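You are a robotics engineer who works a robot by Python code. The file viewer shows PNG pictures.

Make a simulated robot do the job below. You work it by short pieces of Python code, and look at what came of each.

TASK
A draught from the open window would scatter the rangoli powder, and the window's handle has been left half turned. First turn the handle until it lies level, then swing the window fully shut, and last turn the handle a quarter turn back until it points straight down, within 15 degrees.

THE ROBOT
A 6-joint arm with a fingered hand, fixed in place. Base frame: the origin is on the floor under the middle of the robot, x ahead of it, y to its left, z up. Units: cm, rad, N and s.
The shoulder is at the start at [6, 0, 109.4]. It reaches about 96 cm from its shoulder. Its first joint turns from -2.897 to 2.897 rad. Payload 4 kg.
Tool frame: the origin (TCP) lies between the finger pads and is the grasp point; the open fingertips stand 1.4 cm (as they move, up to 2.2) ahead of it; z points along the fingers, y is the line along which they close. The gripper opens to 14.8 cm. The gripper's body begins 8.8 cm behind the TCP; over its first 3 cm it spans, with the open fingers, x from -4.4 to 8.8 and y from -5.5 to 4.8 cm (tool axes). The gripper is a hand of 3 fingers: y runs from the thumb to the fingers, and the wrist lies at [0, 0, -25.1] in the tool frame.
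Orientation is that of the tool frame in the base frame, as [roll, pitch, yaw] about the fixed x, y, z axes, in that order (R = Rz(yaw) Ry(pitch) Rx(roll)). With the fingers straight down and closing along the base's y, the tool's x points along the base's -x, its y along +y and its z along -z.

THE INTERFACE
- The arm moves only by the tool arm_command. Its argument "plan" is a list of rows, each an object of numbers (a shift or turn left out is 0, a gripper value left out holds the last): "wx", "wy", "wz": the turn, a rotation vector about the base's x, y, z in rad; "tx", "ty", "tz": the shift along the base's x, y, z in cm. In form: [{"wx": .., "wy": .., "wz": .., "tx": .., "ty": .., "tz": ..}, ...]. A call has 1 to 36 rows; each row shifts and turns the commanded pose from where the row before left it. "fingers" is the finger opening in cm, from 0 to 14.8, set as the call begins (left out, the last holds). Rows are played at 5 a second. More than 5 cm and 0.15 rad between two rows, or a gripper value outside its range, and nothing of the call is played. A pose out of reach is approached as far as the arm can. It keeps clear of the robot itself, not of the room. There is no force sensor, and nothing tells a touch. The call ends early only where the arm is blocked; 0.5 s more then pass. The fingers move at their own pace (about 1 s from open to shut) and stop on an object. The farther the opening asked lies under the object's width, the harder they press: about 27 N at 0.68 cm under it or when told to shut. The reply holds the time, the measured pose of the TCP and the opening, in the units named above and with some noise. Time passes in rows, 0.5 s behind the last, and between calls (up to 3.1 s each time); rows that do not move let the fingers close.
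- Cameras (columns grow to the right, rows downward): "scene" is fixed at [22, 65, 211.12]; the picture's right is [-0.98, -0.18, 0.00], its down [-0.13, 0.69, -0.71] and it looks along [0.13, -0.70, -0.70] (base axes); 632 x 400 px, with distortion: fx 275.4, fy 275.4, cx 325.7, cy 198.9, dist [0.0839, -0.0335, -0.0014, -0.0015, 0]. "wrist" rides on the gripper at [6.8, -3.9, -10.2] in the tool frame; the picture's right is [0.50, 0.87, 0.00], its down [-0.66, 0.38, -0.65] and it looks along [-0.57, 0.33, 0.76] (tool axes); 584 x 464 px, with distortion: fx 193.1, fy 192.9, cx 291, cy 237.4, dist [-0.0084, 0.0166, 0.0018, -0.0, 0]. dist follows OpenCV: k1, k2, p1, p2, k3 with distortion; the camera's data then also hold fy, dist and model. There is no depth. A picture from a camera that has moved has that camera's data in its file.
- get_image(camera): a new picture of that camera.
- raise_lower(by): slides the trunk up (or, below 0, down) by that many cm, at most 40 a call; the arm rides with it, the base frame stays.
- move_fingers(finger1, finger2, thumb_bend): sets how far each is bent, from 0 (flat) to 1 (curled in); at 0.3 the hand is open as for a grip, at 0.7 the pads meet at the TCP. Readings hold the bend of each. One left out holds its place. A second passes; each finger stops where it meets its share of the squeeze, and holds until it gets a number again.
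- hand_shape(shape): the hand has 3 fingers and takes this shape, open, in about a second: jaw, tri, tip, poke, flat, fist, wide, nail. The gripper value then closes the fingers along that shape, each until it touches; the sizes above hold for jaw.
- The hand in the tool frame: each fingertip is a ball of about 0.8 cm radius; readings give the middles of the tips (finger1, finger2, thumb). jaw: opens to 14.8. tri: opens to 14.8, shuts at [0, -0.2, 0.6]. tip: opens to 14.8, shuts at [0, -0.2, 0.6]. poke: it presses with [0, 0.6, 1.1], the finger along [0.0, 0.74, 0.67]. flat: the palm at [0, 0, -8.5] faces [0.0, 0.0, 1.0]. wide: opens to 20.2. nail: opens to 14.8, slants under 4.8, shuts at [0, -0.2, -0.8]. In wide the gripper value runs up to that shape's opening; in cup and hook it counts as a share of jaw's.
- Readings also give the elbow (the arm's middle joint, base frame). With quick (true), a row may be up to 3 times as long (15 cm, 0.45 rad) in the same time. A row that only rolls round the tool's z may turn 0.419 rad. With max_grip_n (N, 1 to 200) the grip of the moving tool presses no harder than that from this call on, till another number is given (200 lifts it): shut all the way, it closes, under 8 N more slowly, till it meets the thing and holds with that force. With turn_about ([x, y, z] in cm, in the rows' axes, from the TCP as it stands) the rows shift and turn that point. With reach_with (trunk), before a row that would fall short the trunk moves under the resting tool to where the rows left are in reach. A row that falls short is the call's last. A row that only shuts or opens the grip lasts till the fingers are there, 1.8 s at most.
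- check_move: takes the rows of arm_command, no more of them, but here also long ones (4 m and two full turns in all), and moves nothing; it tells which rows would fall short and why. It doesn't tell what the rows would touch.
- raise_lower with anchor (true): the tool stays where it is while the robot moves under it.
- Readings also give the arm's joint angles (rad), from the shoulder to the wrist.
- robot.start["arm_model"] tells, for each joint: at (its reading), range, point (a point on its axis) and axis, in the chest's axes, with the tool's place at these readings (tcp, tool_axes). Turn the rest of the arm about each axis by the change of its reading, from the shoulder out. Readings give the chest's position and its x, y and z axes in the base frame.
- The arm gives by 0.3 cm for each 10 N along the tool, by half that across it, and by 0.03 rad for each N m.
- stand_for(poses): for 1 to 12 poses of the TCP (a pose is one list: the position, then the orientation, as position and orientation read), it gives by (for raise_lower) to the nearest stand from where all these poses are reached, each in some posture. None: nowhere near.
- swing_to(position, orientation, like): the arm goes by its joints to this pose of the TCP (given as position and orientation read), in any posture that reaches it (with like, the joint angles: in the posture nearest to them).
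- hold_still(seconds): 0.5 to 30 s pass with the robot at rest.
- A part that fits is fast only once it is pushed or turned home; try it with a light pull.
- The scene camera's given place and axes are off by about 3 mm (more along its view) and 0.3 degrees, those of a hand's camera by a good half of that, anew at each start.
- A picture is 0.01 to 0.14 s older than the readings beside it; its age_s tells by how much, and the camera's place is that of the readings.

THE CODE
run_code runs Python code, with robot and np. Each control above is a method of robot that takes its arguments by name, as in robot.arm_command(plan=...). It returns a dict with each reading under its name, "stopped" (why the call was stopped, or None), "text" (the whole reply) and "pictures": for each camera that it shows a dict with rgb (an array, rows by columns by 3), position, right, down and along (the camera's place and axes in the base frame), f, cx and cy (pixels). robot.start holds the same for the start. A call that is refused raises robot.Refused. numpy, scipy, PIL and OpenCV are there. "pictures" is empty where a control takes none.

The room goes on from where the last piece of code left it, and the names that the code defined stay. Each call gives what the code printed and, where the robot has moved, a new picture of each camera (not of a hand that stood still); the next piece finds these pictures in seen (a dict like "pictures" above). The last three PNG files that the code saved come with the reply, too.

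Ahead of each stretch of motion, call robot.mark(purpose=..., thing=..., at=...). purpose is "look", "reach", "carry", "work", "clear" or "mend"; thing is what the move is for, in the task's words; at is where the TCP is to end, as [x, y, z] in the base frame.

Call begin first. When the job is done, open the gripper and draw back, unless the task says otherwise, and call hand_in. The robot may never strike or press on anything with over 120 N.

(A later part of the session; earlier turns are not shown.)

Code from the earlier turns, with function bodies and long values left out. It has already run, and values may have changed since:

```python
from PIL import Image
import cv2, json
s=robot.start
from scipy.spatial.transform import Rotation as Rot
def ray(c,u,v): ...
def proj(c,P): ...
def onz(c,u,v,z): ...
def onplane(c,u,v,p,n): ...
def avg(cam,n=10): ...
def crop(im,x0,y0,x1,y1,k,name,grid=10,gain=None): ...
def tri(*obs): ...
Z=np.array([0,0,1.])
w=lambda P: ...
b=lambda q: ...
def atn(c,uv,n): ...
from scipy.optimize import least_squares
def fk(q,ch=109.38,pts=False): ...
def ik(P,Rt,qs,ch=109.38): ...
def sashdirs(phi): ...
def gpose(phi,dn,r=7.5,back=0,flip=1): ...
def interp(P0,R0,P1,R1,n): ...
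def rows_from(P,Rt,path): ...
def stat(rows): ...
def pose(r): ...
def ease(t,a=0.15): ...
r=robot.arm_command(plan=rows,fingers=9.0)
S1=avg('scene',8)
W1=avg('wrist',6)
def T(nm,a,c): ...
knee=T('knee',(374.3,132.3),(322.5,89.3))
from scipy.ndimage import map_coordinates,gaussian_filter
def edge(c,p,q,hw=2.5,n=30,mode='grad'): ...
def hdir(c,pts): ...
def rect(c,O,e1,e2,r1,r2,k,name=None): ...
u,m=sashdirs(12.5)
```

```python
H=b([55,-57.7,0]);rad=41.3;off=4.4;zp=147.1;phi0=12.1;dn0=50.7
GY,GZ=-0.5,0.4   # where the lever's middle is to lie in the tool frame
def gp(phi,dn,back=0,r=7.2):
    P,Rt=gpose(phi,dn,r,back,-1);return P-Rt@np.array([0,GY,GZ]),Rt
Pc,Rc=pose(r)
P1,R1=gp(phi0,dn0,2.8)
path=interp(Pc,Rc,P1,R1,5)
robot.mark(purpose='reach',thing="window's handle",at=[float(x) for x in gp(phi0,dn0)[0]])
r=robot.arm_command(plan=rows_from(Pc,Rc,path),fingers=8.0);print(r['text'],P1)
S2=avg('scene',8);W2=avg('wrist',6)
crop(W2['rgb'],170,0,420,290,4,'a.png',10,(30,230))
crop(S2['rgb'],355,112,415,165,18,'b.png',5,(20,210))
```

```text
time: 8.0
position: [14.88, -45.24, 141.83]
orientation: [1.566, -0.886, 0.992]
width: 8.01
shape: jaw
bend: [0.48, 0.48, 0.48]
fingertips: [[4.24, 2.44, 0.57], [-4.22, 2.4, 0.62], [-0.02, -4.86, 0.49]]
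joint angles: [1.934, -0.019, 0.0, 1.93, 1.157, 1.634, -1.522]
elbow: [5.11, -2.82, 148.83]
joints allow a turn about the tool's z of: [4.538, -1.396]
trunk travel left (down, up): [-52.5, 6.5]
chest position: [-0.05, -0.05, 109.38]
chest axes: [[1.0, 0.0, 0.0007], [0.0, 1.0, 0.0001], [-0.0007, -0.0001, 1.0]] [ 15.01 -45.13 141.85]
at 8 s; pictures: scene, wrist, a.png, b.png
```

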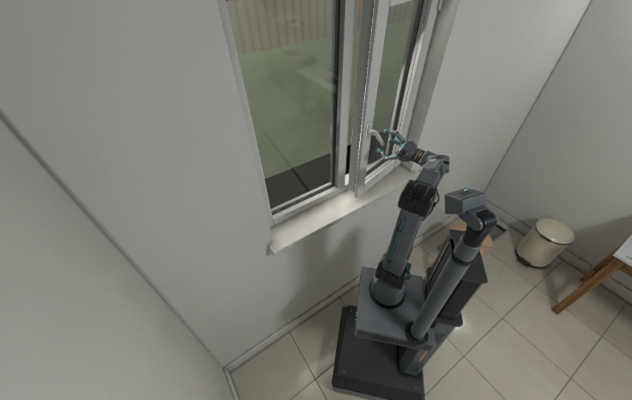

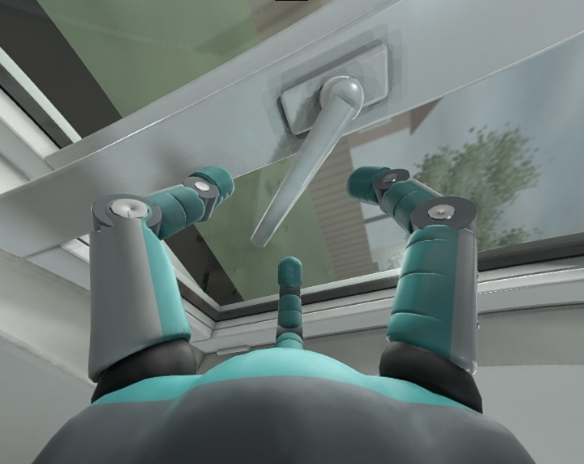

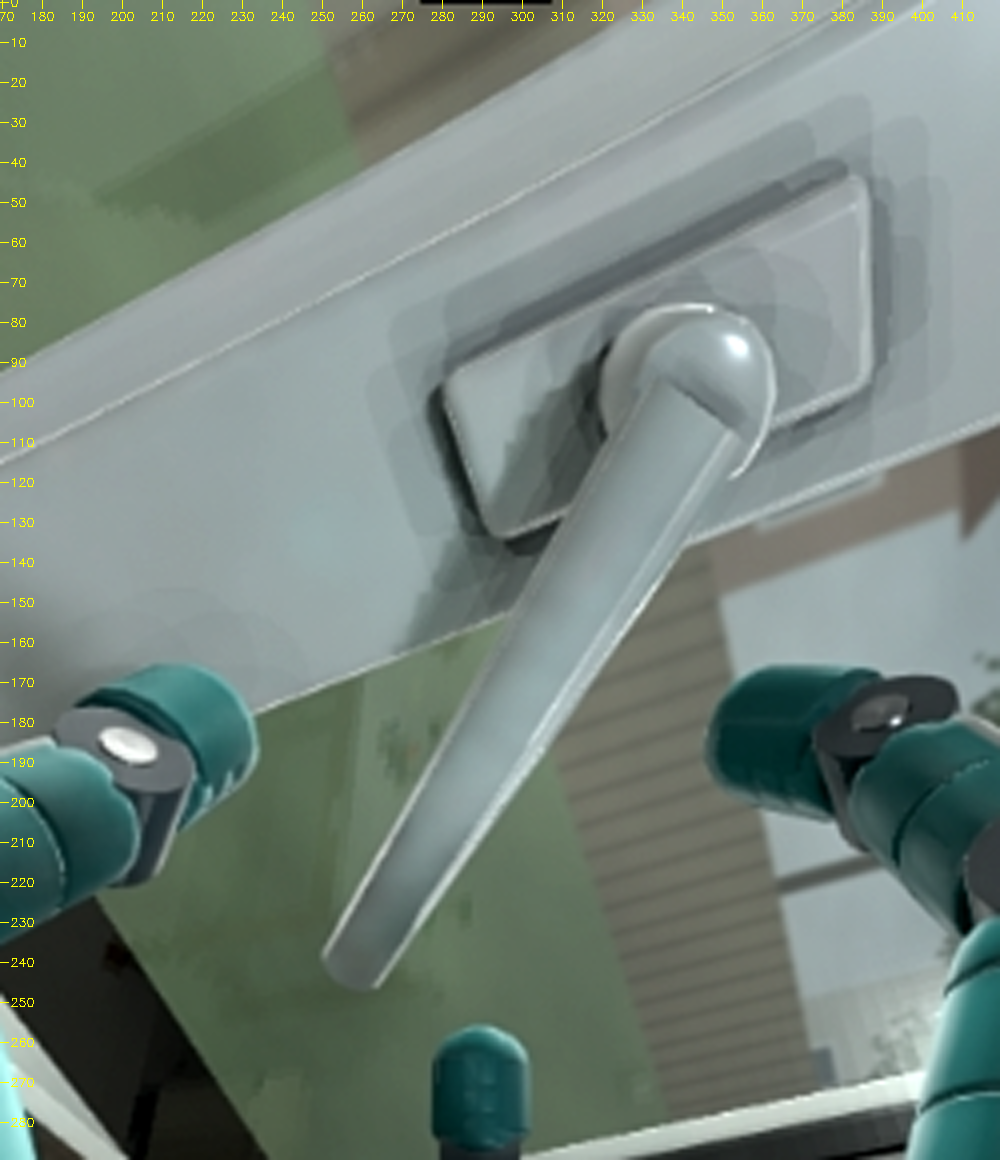

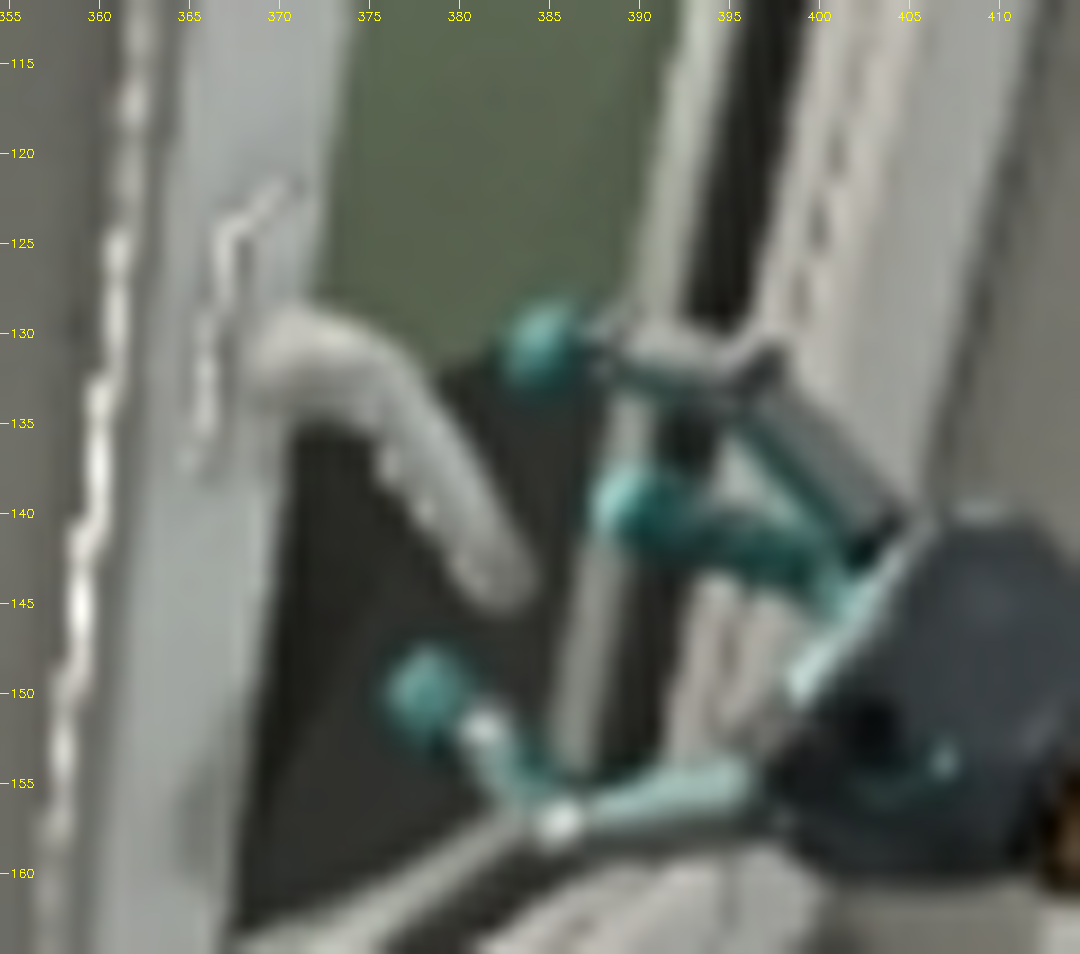

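```python
Pc,Rc=pose(r)
tips=[Pc+Rc@np.array(t) for t in r['fingertips']]
print('scene tips',proj(S2,tips));print('wrist tips',proj(W2,tips))
u,m=sashdirs(phi0)
sc=lambda P:np.array([(P-H)@u,(P-H)@m,P[2]])
for nm,a,c in [('roseTL',(349,56.5),(385.5,42)),('roseBL',(284.7,89.7),(279.7,93)),('roseTR',(354.3,89.3),(387.5,96.5)),('roseBR',(294,118.3),(293.5,135)),('tipL',(265.7,195),(250,239)),('tipR',(275,200),(263.5,246.7)),('root L',(318,88.5),(335,93)),('root R',(329.5,96),(354.5,106.5))]:
    P,e=tri((W1,*a),(W2,*c));print(nm,sc(P),e,'tool',Rc.T@(P-Pc))
dS=np.array([0.2,-0.8])
for nm,a,c in [('knee',(374.3,132.3),(347,96)),('tip',(382.7,144),(257,243)),('roseTL',(367,124),(385.5,42))]:
    P,e=tri((S2,*(np.array(a)-dS)),(W2,*c));print(nm,sc(P),e,'tool',Rc.T@(P-Pc))
piv=H-u*rad+m*off+Z*zp
rect(W2,piv,u,Z,(-6,14),(-14,6),45,'a.png');
```

```text
scene tips [[385.26 132.31]
 [389.64 140.38]
 [378.77 150.46]]
wrist tips [[357.99 187.48]
 [288.92 266.17]
 [219.   188.76]]
roseTL [-42.71   3.44 149.8 ] [0.01, 0.01] tool [10.29 -0.02  4.21]
roseBL [-42.7    0.29 143.51] [0.1, 0.1] tool [ 5.41 -4.01  7.34]
roseTR [-40.26   3.52 149.8 ] [0.01, 0.01] tool [8.74 1.87 4.14]
roseBR [-40.16   2.6  143.58] [0.12, 0.12] tool [ 3.86 -1.99  5.04]
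tipL [-34.01   4.74 137.08] [0.1, 0.1] tool [-5.06 -1.33  2.89]
tipR [-33.16   5.3  138.06] [0.13, 0.13] tool [-4.84 -0.05  2.34]
root L [-42.02   7.16 146.31] [0.04, 0.04] tool [ 7.16 -1.68  0.48]
root R [-41.17   7.06 147.07] [0.05, 0.05] tool [ 7.2  -0.54  0.59]
knee [-41.42   4.41 147.25] [0.14, 0.14] tool [ 7.5  -0.63  3.24]
tip [-33.26   4.68 137.45] [0.05, 0.05] tool [-5.25 -0.51  2.96]
roseTL [-42.71   1.06 150.48] [0.2, 0.2] tool [10.81  0.4   6.6 ]
at 8 s; pictures: a.png
```

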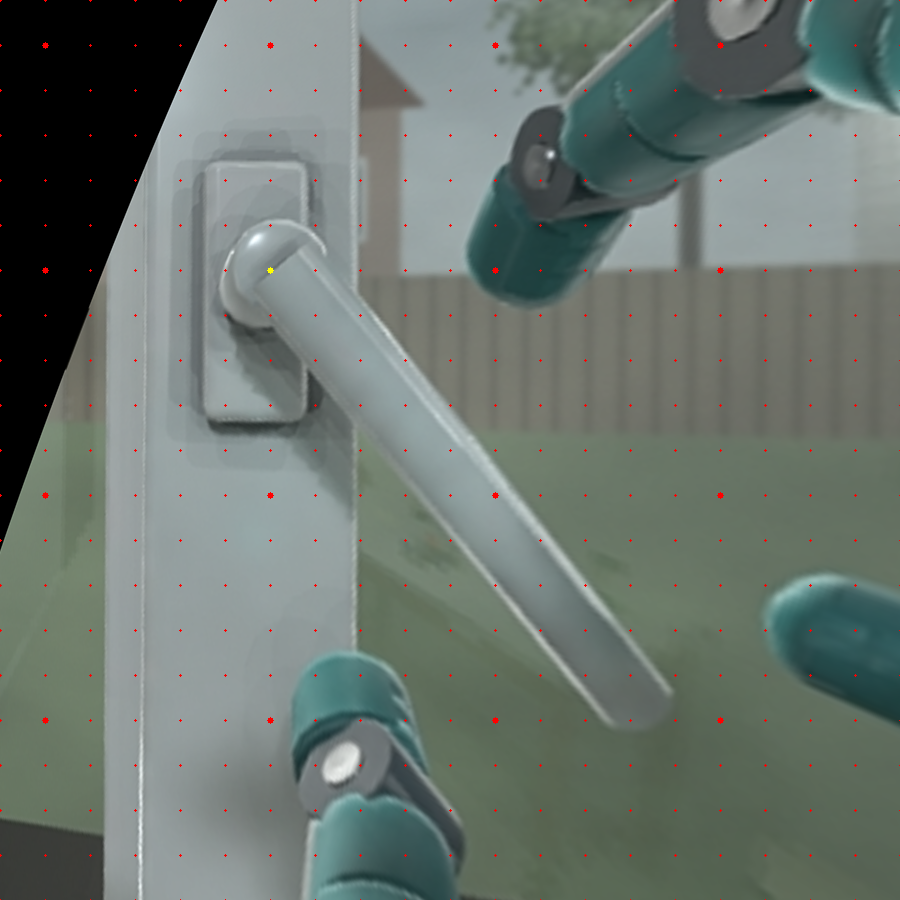

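```python
rad=41.4;off=4.55;zp=147.1
def meas(n=6):
    L=[robot.get_image(camera='wrist') for i in range(n)]
    if 'position' not in L[0]: return None
    return np.mean([l['position'] for l in L],0),Rot.from_euler('xyz',[l['orientation'] for l in L]).mean().as_matrix()
mm=meas();print(mm)
if mm: Pc,Rc=mm
P1,R1=gp(phi0,dn0,0)
print(P1,Rc.T@(P1-Pc))
robot.mark(purpose='reach',thing="window's handle",at=[float(x) for x in P1])
r=robot.arm_command(plan=rows_from(Pc,Rc,interp(Pc,Rc,P1,R1,3)),fingers=6.5);print(r['position'])
r=robot.arm_command(plan=[{}],fingers=0);print(r['text'])
cmd=(P1,R1)
S3=avg('scene',8);W3=avg('wrist',4)
crop(W3['rgb'],170,40,420,330,4,'a.png',10,(30,230))
crop(S3['rgb'],355,112,415,165,18,'b.png',5,(20,210))
```

```text
None
[ 17.28 -46.5  141.85] [ 0.17 -0.2   2.69]
[17.43, -46.48, 141.84]
time: 12.2
position: [17.35, -46.51, 141.86]
orientation: [1.576, -0.882, 0.986]
width: 1.64
shape: jaw
bend: [0.65, 0.65, 0.64]
fingertips: [[1.31, 0.9, 0.75], [-1.3, 0.82, 0.67], [-0.02, -1.93, 0.64]]
joint angles: [1.852, -0.009, 0.0, 1.911, 1.218, 1.531, -1.48]
elbow: [5.07, -3.2, 149.03]
joints allow a turn about the tool's z of: [4.363, -1.396]
trunk travel left (down, up): [-52.5, 6.5]
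chest position: [-0.06, -0.09, 109.31]
chest axes: [[1.0, 0.0, 0.0006], [0.0, 1.0, 0.0004], [-0.0006, -0.0004, 1.0]]
at 12 s; pictures: scene, wrist, a.png, b.png
```

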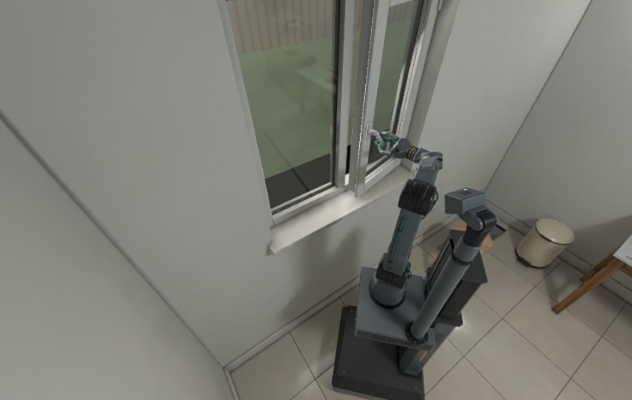

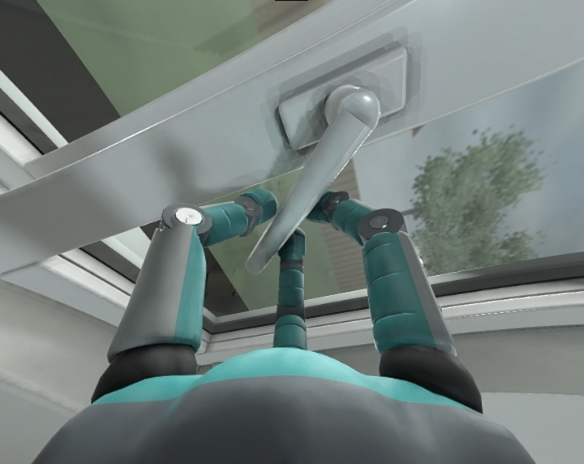

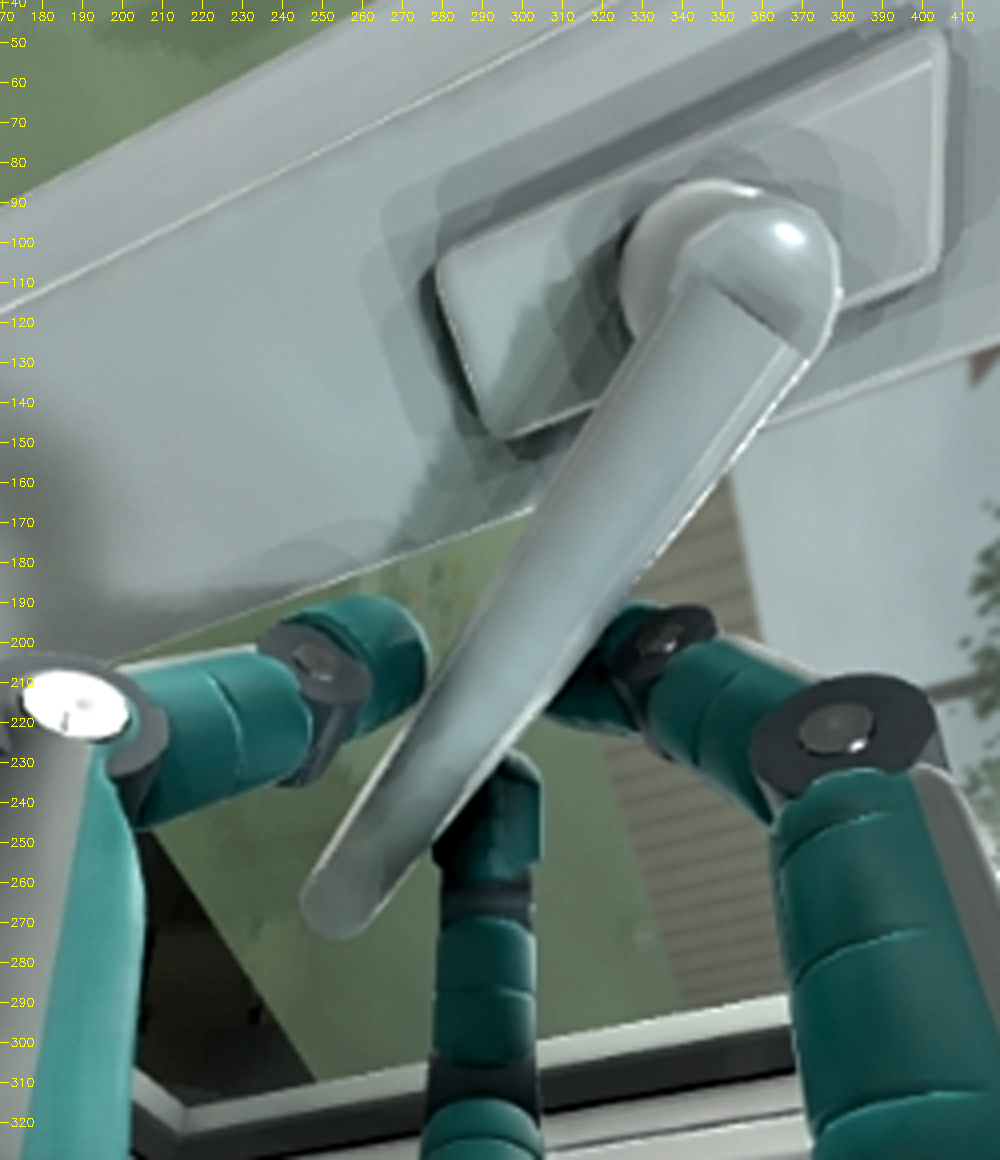

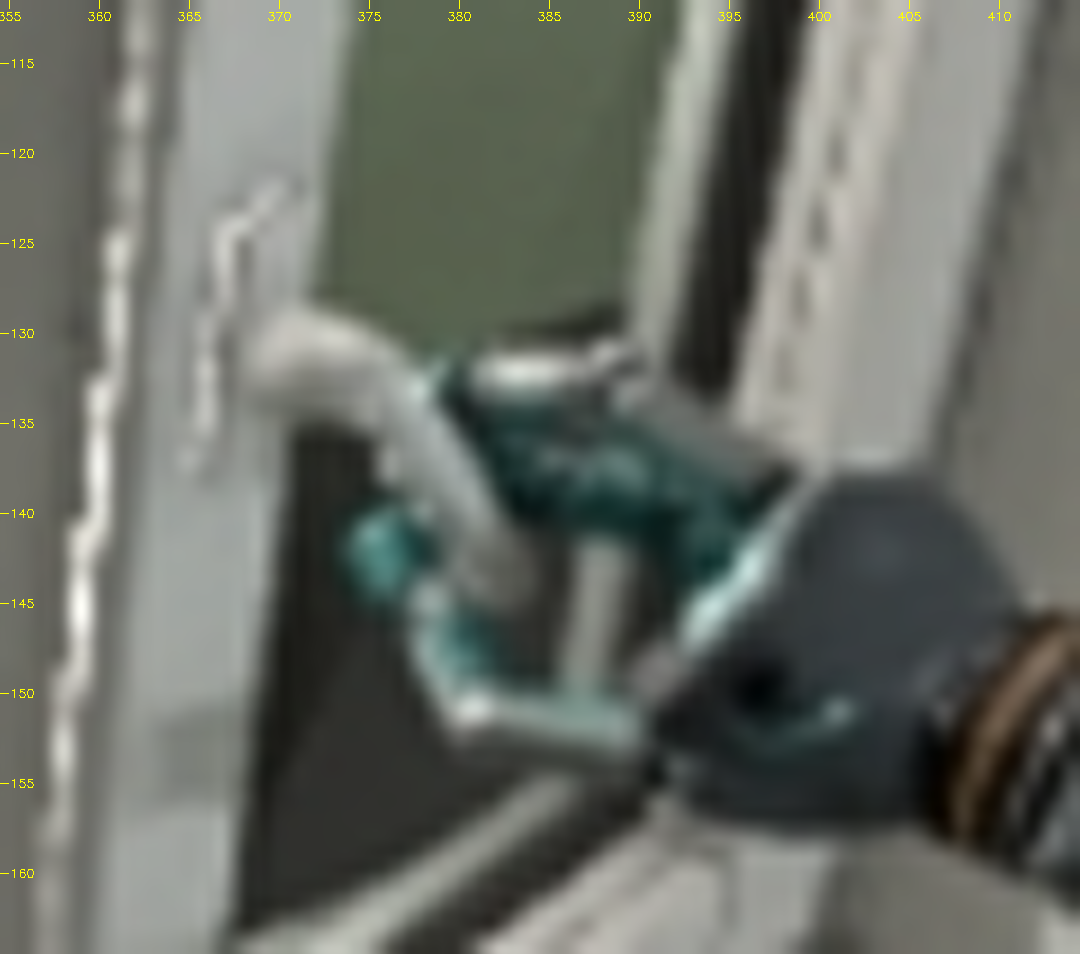

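```python
n=12
path=[gp(phi0,dn0*(1-ease(k/n))) for k in range(1,n+1)]
rows=rows_from(*cmd,path);print(stat(rows))
robot.mark(purpose='work',thing="window's handle",at=[float(x) for x in path[-1][0]])
r=robot.arm_command(plan=rows);print(r['text']);cmd=path[-1]
def err(r,cmd):
    P,Rt=pose(r);return cmd[1].T@(P-cmd[0]),np.degrees(cmd[1].T@Rot.from_matrix(Rt@cmd[1].T).as_rotvec())
print('err',err(r,cmd))
S4=avg('scene',8);W4=avg('wrist',4)
piv=H-u*rad+m*off+Z*zp
rect(W4,piv,u,Z,(-6,15),(-9,9),45,'a.png');
crop(S4['rgb'],345,100,415,165,15,'b.png',5,(20,210))
```

```text
(12, np.float64(0.6259305313900049), np.float64(0.08675313046677707))
time: 15.2
position: [16.3, -48.03, 146.65]
orientation: [1.546, -0.028, 0.962]
width: 1.19
shape: jaw
bend: [0.73, 0.73, 0.65]
fingertips: [[0.52, -0.39, 0.12], [-0.37, -0.53, 0.15], [0.0, -1.41, 0.33]]
joint angles: [1.868, 0.007, 0.0, 1.763, 1.22, 1.51, -2.196]
elbow: [4.91, -4.02, 148.3]
joints allow a turn about the tool's z of: [5.061, -0.698]
trunk travel left (down, up): [-52.5, 6.5]
chest position: [-0.02, -0.02, 109.24]
chest axes: [[1.0, 0.0, -0.0008], [0.0, 1.0, -0.0008], [0.0008, 0.0008, 1.0]]
err (array([ 0.44, -0.95,  0.02]), array([-1.44, -1.66,  1.58]))
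at 22 s; pictures: scene, wrist, a.png, b.png
```

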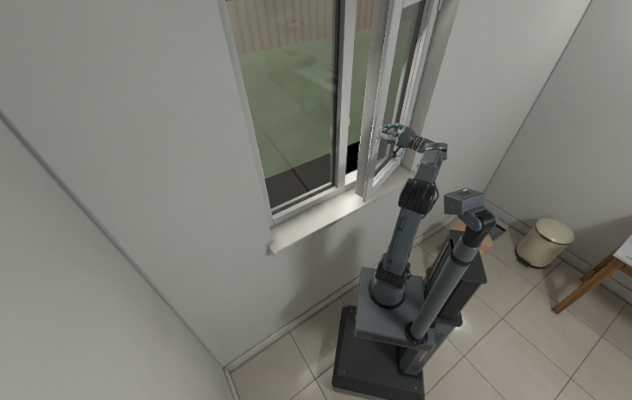

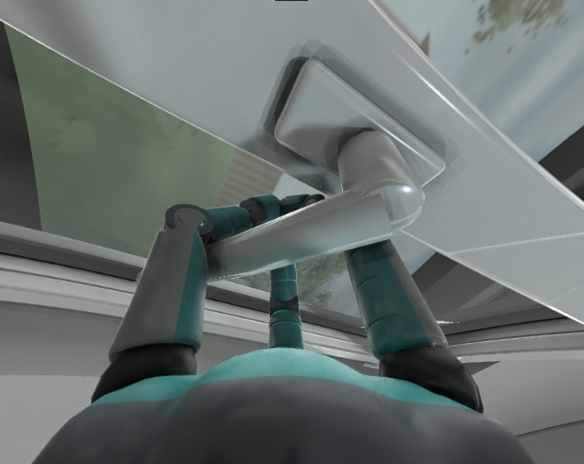

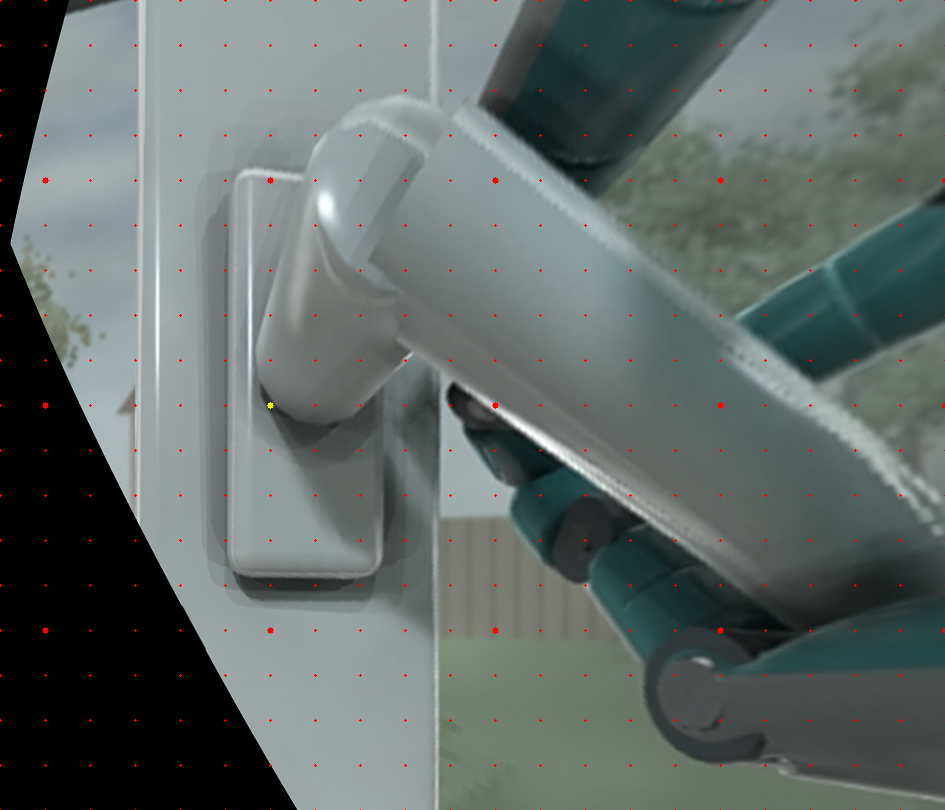

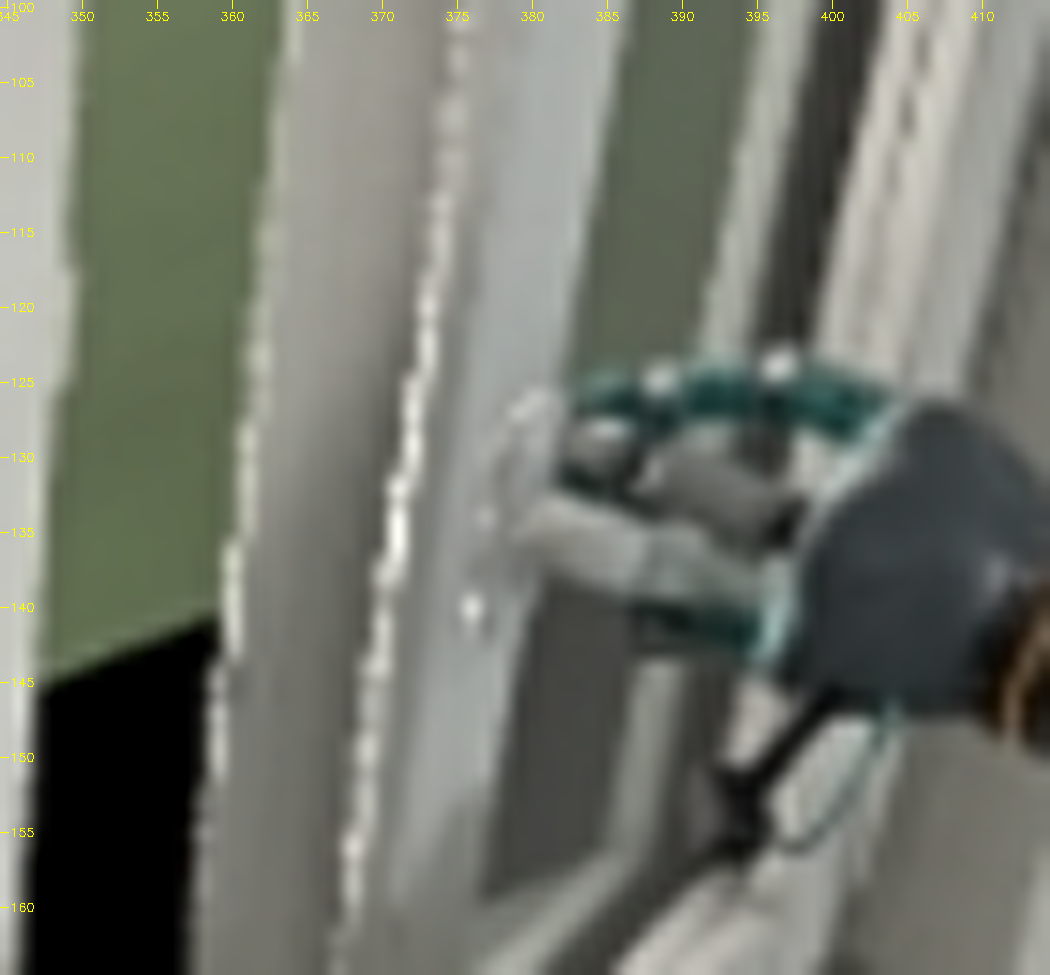

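```python
crop(W4['rgb'],100,30,480,380,3,'a.png',20,(20,230))
Pc,Rc=pose(r)
def sashP(phi,uu,mm,z):
    u,m=sashdirs(phi);return H+u*uu+m*mm+Z*z
def leverP(phi,dn,rr,e=0,mm=0):
    d=np.radians(dn);return sashP(phi,-rad+rr*np.cos(d)+e*np.sin(d),off+mm,zp-rr*np.sin(d)+e*np.cos(d))
def overlay(c,phi,dn,name,k=2,box=None):
    im=cv2.resize(c['rgb'],None,fx=k,fy=k,interpolation=cv2.INTER_CUBIC)
    def pl(Ps,col):
        Ps=np.array(Ps);Q=np.concatenate([np.linspace(Ps[i],Ps[i+1],10) for i in range(len(Ps)-1)])
        cv2.polylines(im,[((proj(c,Q)+.5)*k).astype(np.int32)],False,col,1)
    pl([sashP(phi,-rad+a,0.9,zp+z) for a,z in [(-1.35,3.4),(1.35,3.4),(1.35,-3.4),(-1.35,-3.4),(-1.35,3.4)]],(255,0,0))
    for mm in (-.6,.6): pl([leverP(phi,dn,a,e,mm) for a,e in [(0,.85),(12.6,.7),(12.6,-.7),(0,-.85),(0,.85)]],(255,255,0) if mm>0 else (0,0,255))
    if box: im=im[box[1]*k:box[3]*k,box[0]*k:box[2]*k]
    Image.fromarray(im).save(name)
obs=[((-1.35,3.4),(307,57)),((1.35,3.4),(274,137)),((-1.35,-3.4),(447,167))]
for ph in np.arange(16,22,1.):
    print(ph,proj(W4,[sashP(ph,-rad+a,0.9,zp+z) for a,z in [(-1.35,3.4),(1.35,3.4),(1.35,-3.4),(-1.35,-3.4)]]).ravel(),proj(S4,sashP(ph,-rad-1.35,.9,zp-3.3)))
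overlay(W3,phi0,dn0,'b.png')
```

```text
16.0 [424.95 137.02 384.43 177.91 287.28 117.92 317.58  51.85] [[370.6  140.34]]
17.0 [431.36 142.75 387.8  184.13 286.52 122.59 318.61  53.69] [[372.06 140.92]]
18.0 [438.2  149.35 391.29 191.05 285.56 128.02 319.58  56.25] [[373.54 141.48]]
19.0 [445.55 156.94 394.9  198.73 284.36 134.29 320.47  59.65] [[375.05 142.03]]
20.0 [453.46 165.67 398.63 207.25 282.89 141.56 321.26  64.1 ] [[376.58 142.58]]
21.0 [462.02 175.73 402.5  216.7  281.11 149.95 321.92  69.81] [[378.13 143.11]]
at 22 s; pictures: a.png, b.png
```

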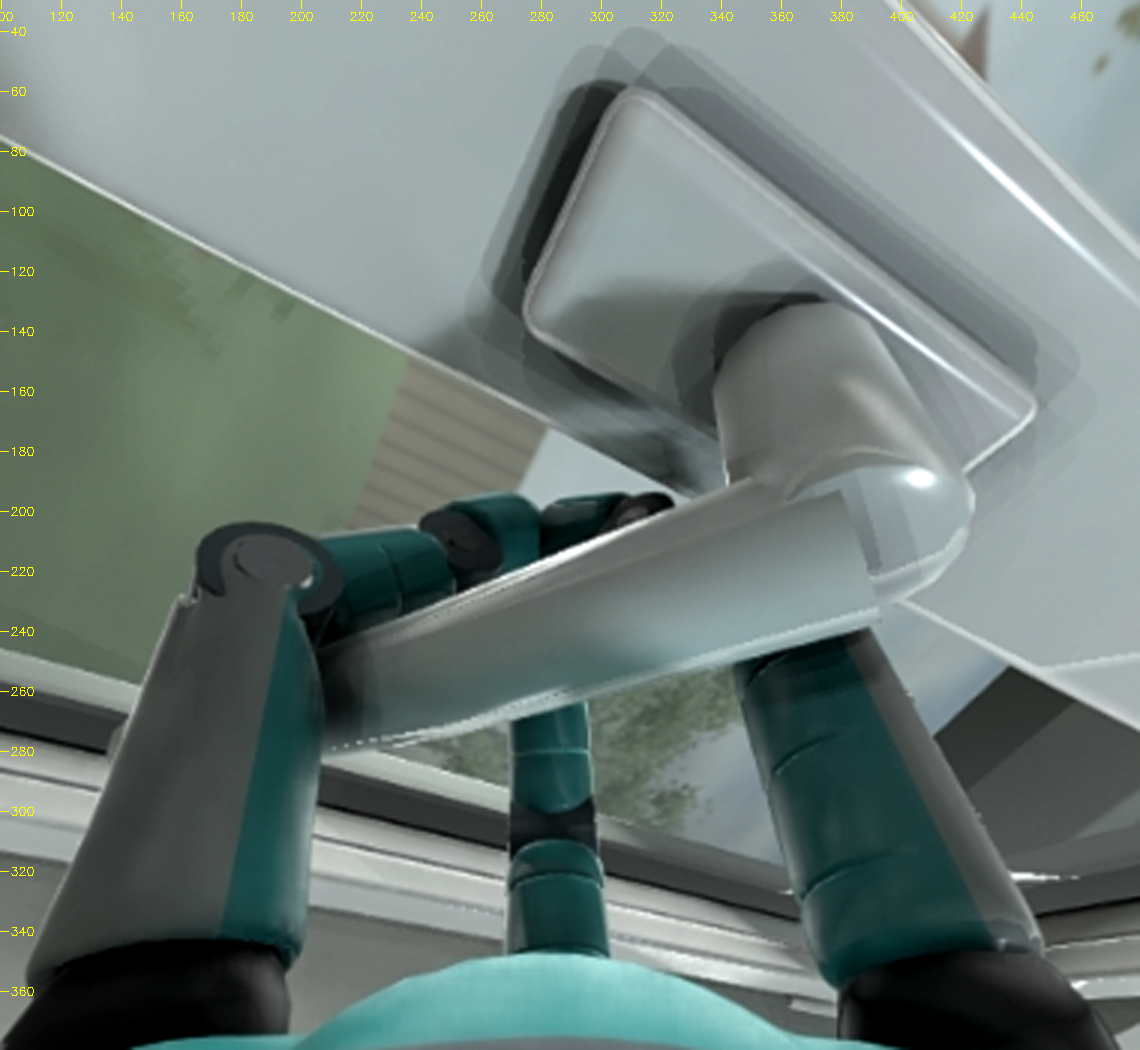

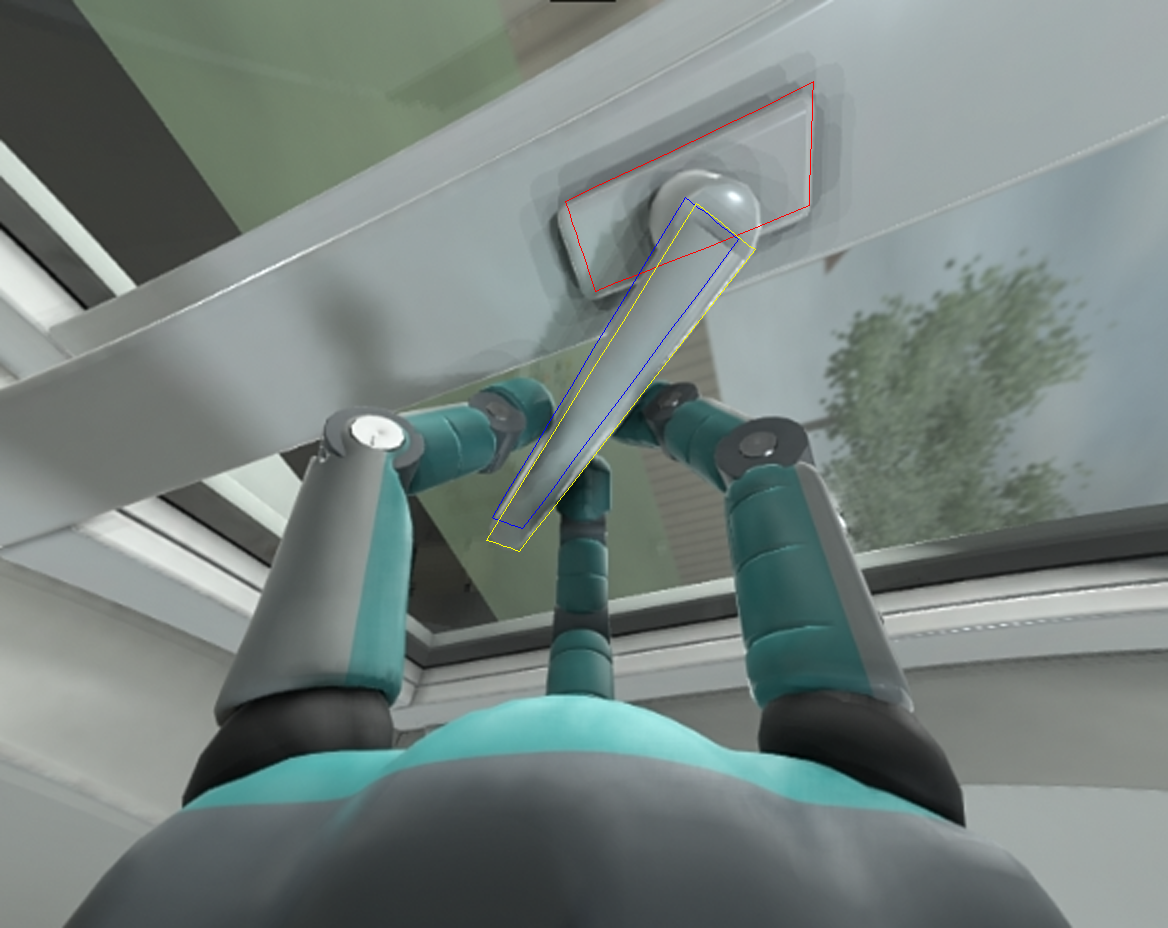

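```python
def toolpose_from_cam(c):
    # calibrated from W2 and its readings
    Rcam=np.stack([c['right'],c['down'],c['along']],1);Rt=Rcam@RCT.T;return c['position']-Rt@PCT,Rt
P_,R_=pose(s);c=s['pictures']['wrist'];RCT=R_.T@np.stack([c['right'],c['down'],c['along']],1);PCT=R_.T@(c['position']-P_)
W4=avg('wrist',3)
Pc,Rc=toolpose_from_cam(W4);print(Pc,cmd[0],cmd[1].T@(Pc-cmd[0]),np.degrees(cmd[1].T@Rot.from_matrix(Rc@cmd[1].T).as_rotvec()))
RO=[(-1.4,3.3),(1.45,3.3),(1.45,-3.5),(-1.4,-3.5)]
def fitsash(c,obs):
    def f(x): return np.concatenate([proj(c,sashP(x[0],-rad+RO[i][0]+x[1],0.9,zp+RO[i][1]+x[2]))[0]-uv for i,uv in obs])
    o=least_squares(f,[15,0,0]);return o.x,o.fun
print(fitsash(W3,[(0,(406,45)),(1,(404,106)),(2,(294,151)),(3,(277,104))]))
print(fitsash(W4,[(0,(447,165)),(2,(272,139)),(3,(308,55))]))
for dn in (30,33,36):
    print(dn,[Rc.T@(leverP(19.3,dn,rr)-Pc) for rr in (0,4,8,12.6)])
overlay(W4,19.3,33,'a.png')
overlay(S4,19.3,33,'b.png',12,(350,105,420,165))
```

```text
[ 16.39 -48.01 146.87] [ 16.04 -48.38 147.6 ] [ 0.51 -0.73  0.09] [-1.34 -1.35  1.49]
(array([12.83,  0.06, -0.16]), array([-0.7 , -2.24, -0.81,  2.93,  0.64,  0.35,  1.03, -0.43]))
(array([20.16,  0.06, -0.36]), array([ 0.62, -2.56, -1.31,  1.72,  0.5 ,  0.6 ]))
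30 [array([ 5.68,  0.19, -4.97]), array([ 2.21, -1.73, -4.5 ]), array([-1.27, -3.65, -4.03]), array([-5.27, -5.86, -3.49])]
33 [array([ 5.68,  0.19, -4.97]), array([ 2.31, -1.91, -4.52]), array([-1.06, -4.01, -4.07]), array([-4.94, -6.43, -3.55])]
36 [array([ 5.68,  0.19, -4.97]), array([ 2.42, -2.09, -4.54]), array([-0.84, -4.36, -4.11]), array([-4.59, -6.98, -3.62])]
at 25 s; pictures: a.png, b.png
```

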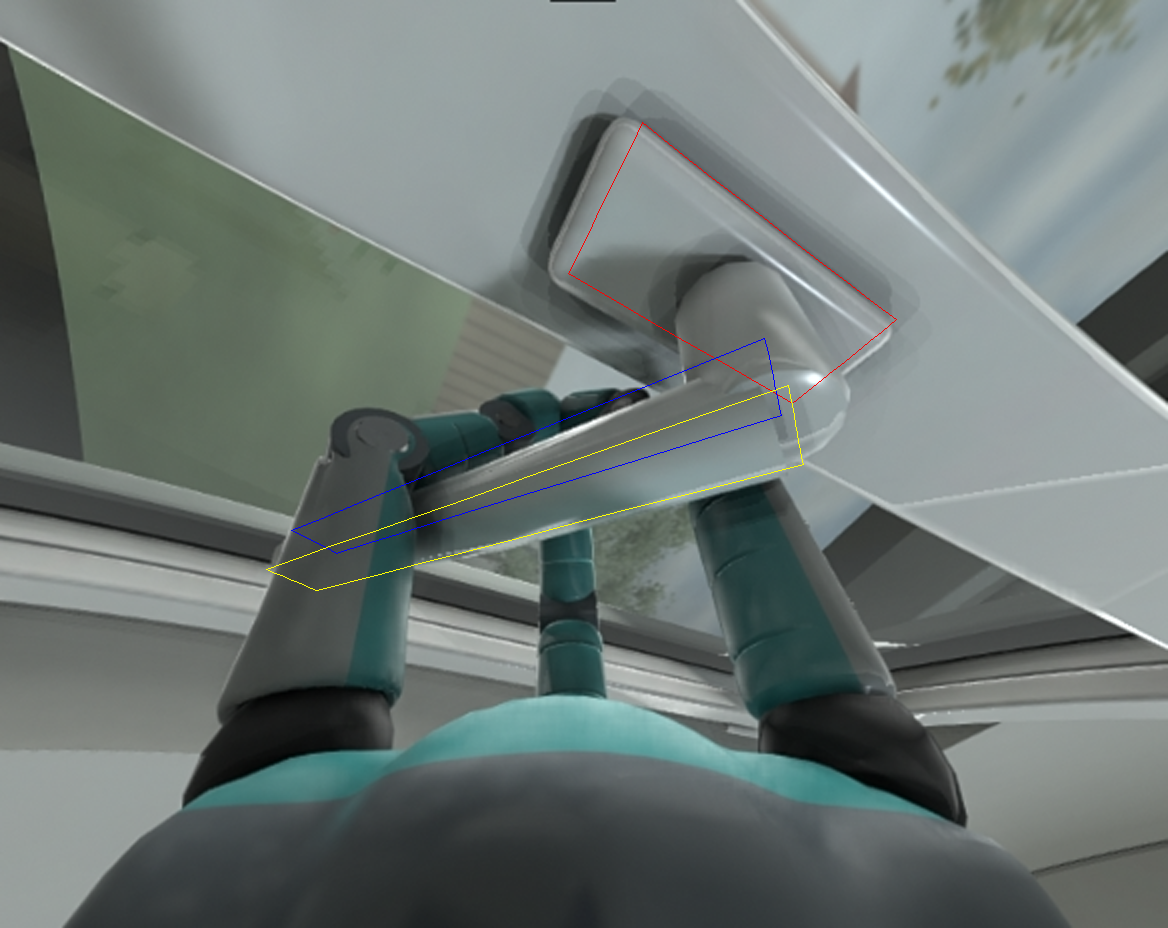

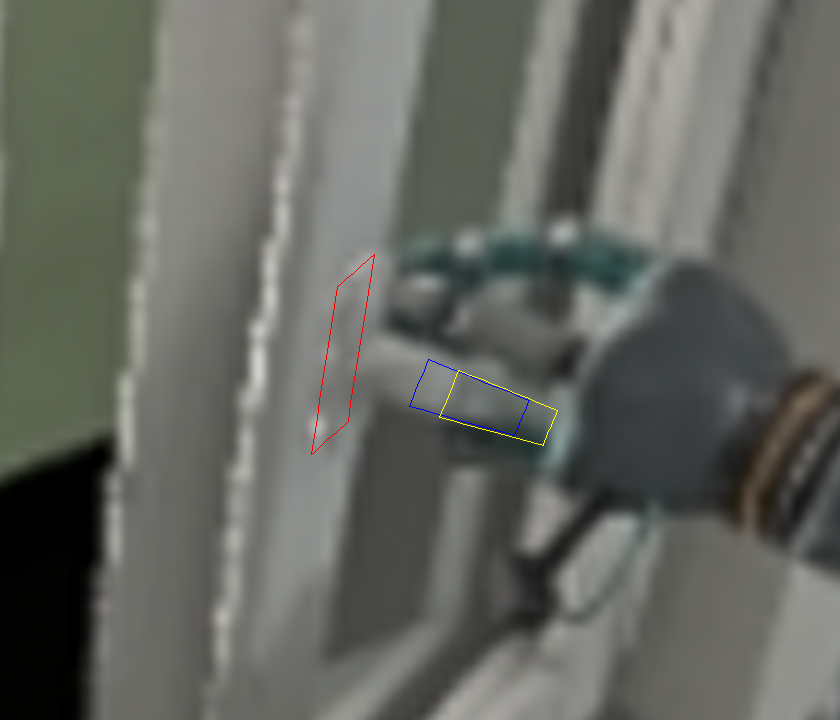

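```python
def lever_dn(c,phi,pts):
    u,m=sashdirs(phi);D=np.array([ray(c,*p) for p in pts])
    for i in range(3):
        nv=np.linalg.svd(D)[2][-1];e=np.abs(D@nv);D=D[e<=max(np.percentile(e,85),1e-4)]
    d=np.cross(nv,m);d*=np.sign(d@u-d[2]);return round(np.degrees(np.arctan2(-d[2],d@u)),1)
print('W3',lever_dn(W3,12.1,edge(W3,(328,126),(262,233),3)),lever_dn(W3,12.1,edge(W3,(358,148),(300,222),3)))
print('W2',lever_dn(W2,12.1,edge(W2,(320,112),(256,228),3)),lever_dn(W2,12.1,edge(W2,(347,126),(270,237),3)))
print('W4',lever_dn(W4,19.8,edge(W4,(335,193.5),(255,226),3)),lever_dn(W4,19.8,edge(W4,(385,233),(275,264),3)))
print('sash',hdir(S4,edge(S4,(372,190),(396,166),3)))
g=rect(W4,sashP(20.16,-rad+.06,off,zp-.36),sashdirs(20.16)[0],Z,(-4,14),(-9,5),50,'a.png')
crop(S4['rgb'],335,140,425,215,11,'b.png',5,(20,210))
```

```text
W3 49.6 51.0
W2 49.8 51.8
W4 31.1 31.7
sash 12.38
at 25 s; pictures: a.png, b.png
```

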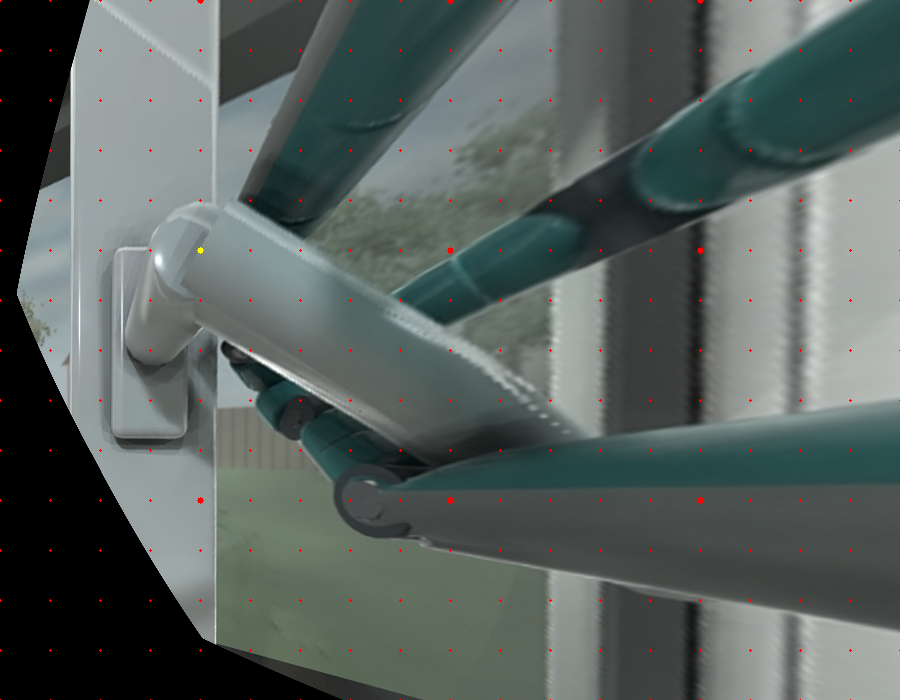

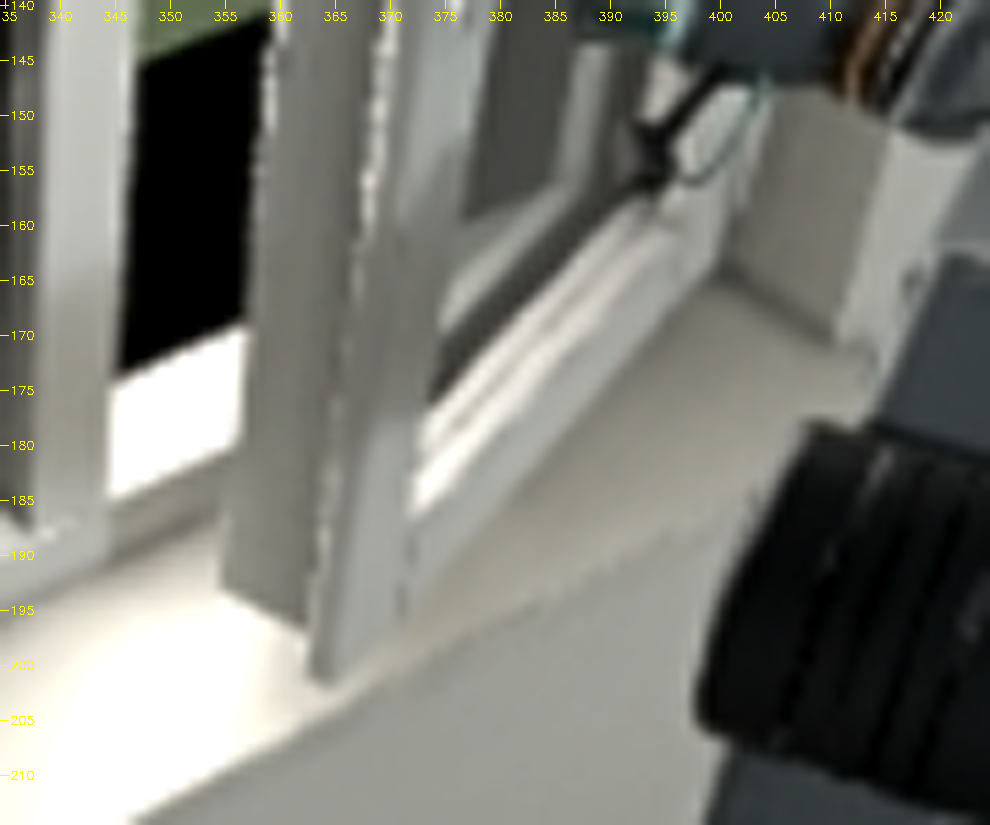

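```python
u,m=sashdirs(19.8)
def arcK(a,rK=7.9): return rK*(u*np.cos(np.radians(a))-Z*np.sin(np.radians(a)))
n=8
path=[(cmd[0]+arcK(43.5-29*ease(k/n))-arcK(43.5),cmd[1]) for k in range(1,n+1)]
rows=rows_from(*cmd,path);print(stat(rows))
robot.mark(purpose='work',thing="window's handle",at=[float(x) for x in path[-1][0]])
r=robot.arm_command(plan=rows);print(r['text']);cmd=path[-1]
print('err',err(r,cmd))
S5=avg('scene',4);W5=avg('wrist',3)
rect(W5,sashP(20.16,-rad+.06,off,zp-.36),sashdirs(20.16)[0],Z,(-4,14),(-7,7),50,'a.png')
crop(S5['rgb'],345,100,415,165,15,'b.png',5,(20,210))
crop(W5['rgb'],100,0,480,380,3,'c.png',20,(20,230))
```

```text
(8, np.float64(0.5878862253811954), np.float64(0.0))
time: 27.6
position: [15.52, -49.76, 150.04]
orientation: [1.547, -0.027, 0.96]
width: 1.2
shape: jaw
bend: [0.73, 0.73, 0.64]
fingertips: [[0.52, -0.39, 0.12], [-0.37, -0.53, 0.15], [0.0, -1.41, 0.33]]
joint angles: [1.874, 0.052, 0.0, 1.602, 1.185, 1.506, -2.077]
elbow: [4.27, -5.72, 148.41]
joints allow a turn about the tool's z of: [5.061, -0.873]
trunk travel left (down, up): [-52.5, 6.5]
chest position: [-0.03, -0.01, 109.24]
chest axes: [[1.0, 0.0, -0.0007], [0.0, 1.0, -0.0009], [0.0007, 0.0009, 1.0]]
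err (array([ 0.46, -1.02,  0.06]), array([-1.39, -1.77,  1.53]))
at 32 s; pictures: scene, wrist, a.png, b.png, c.png
```

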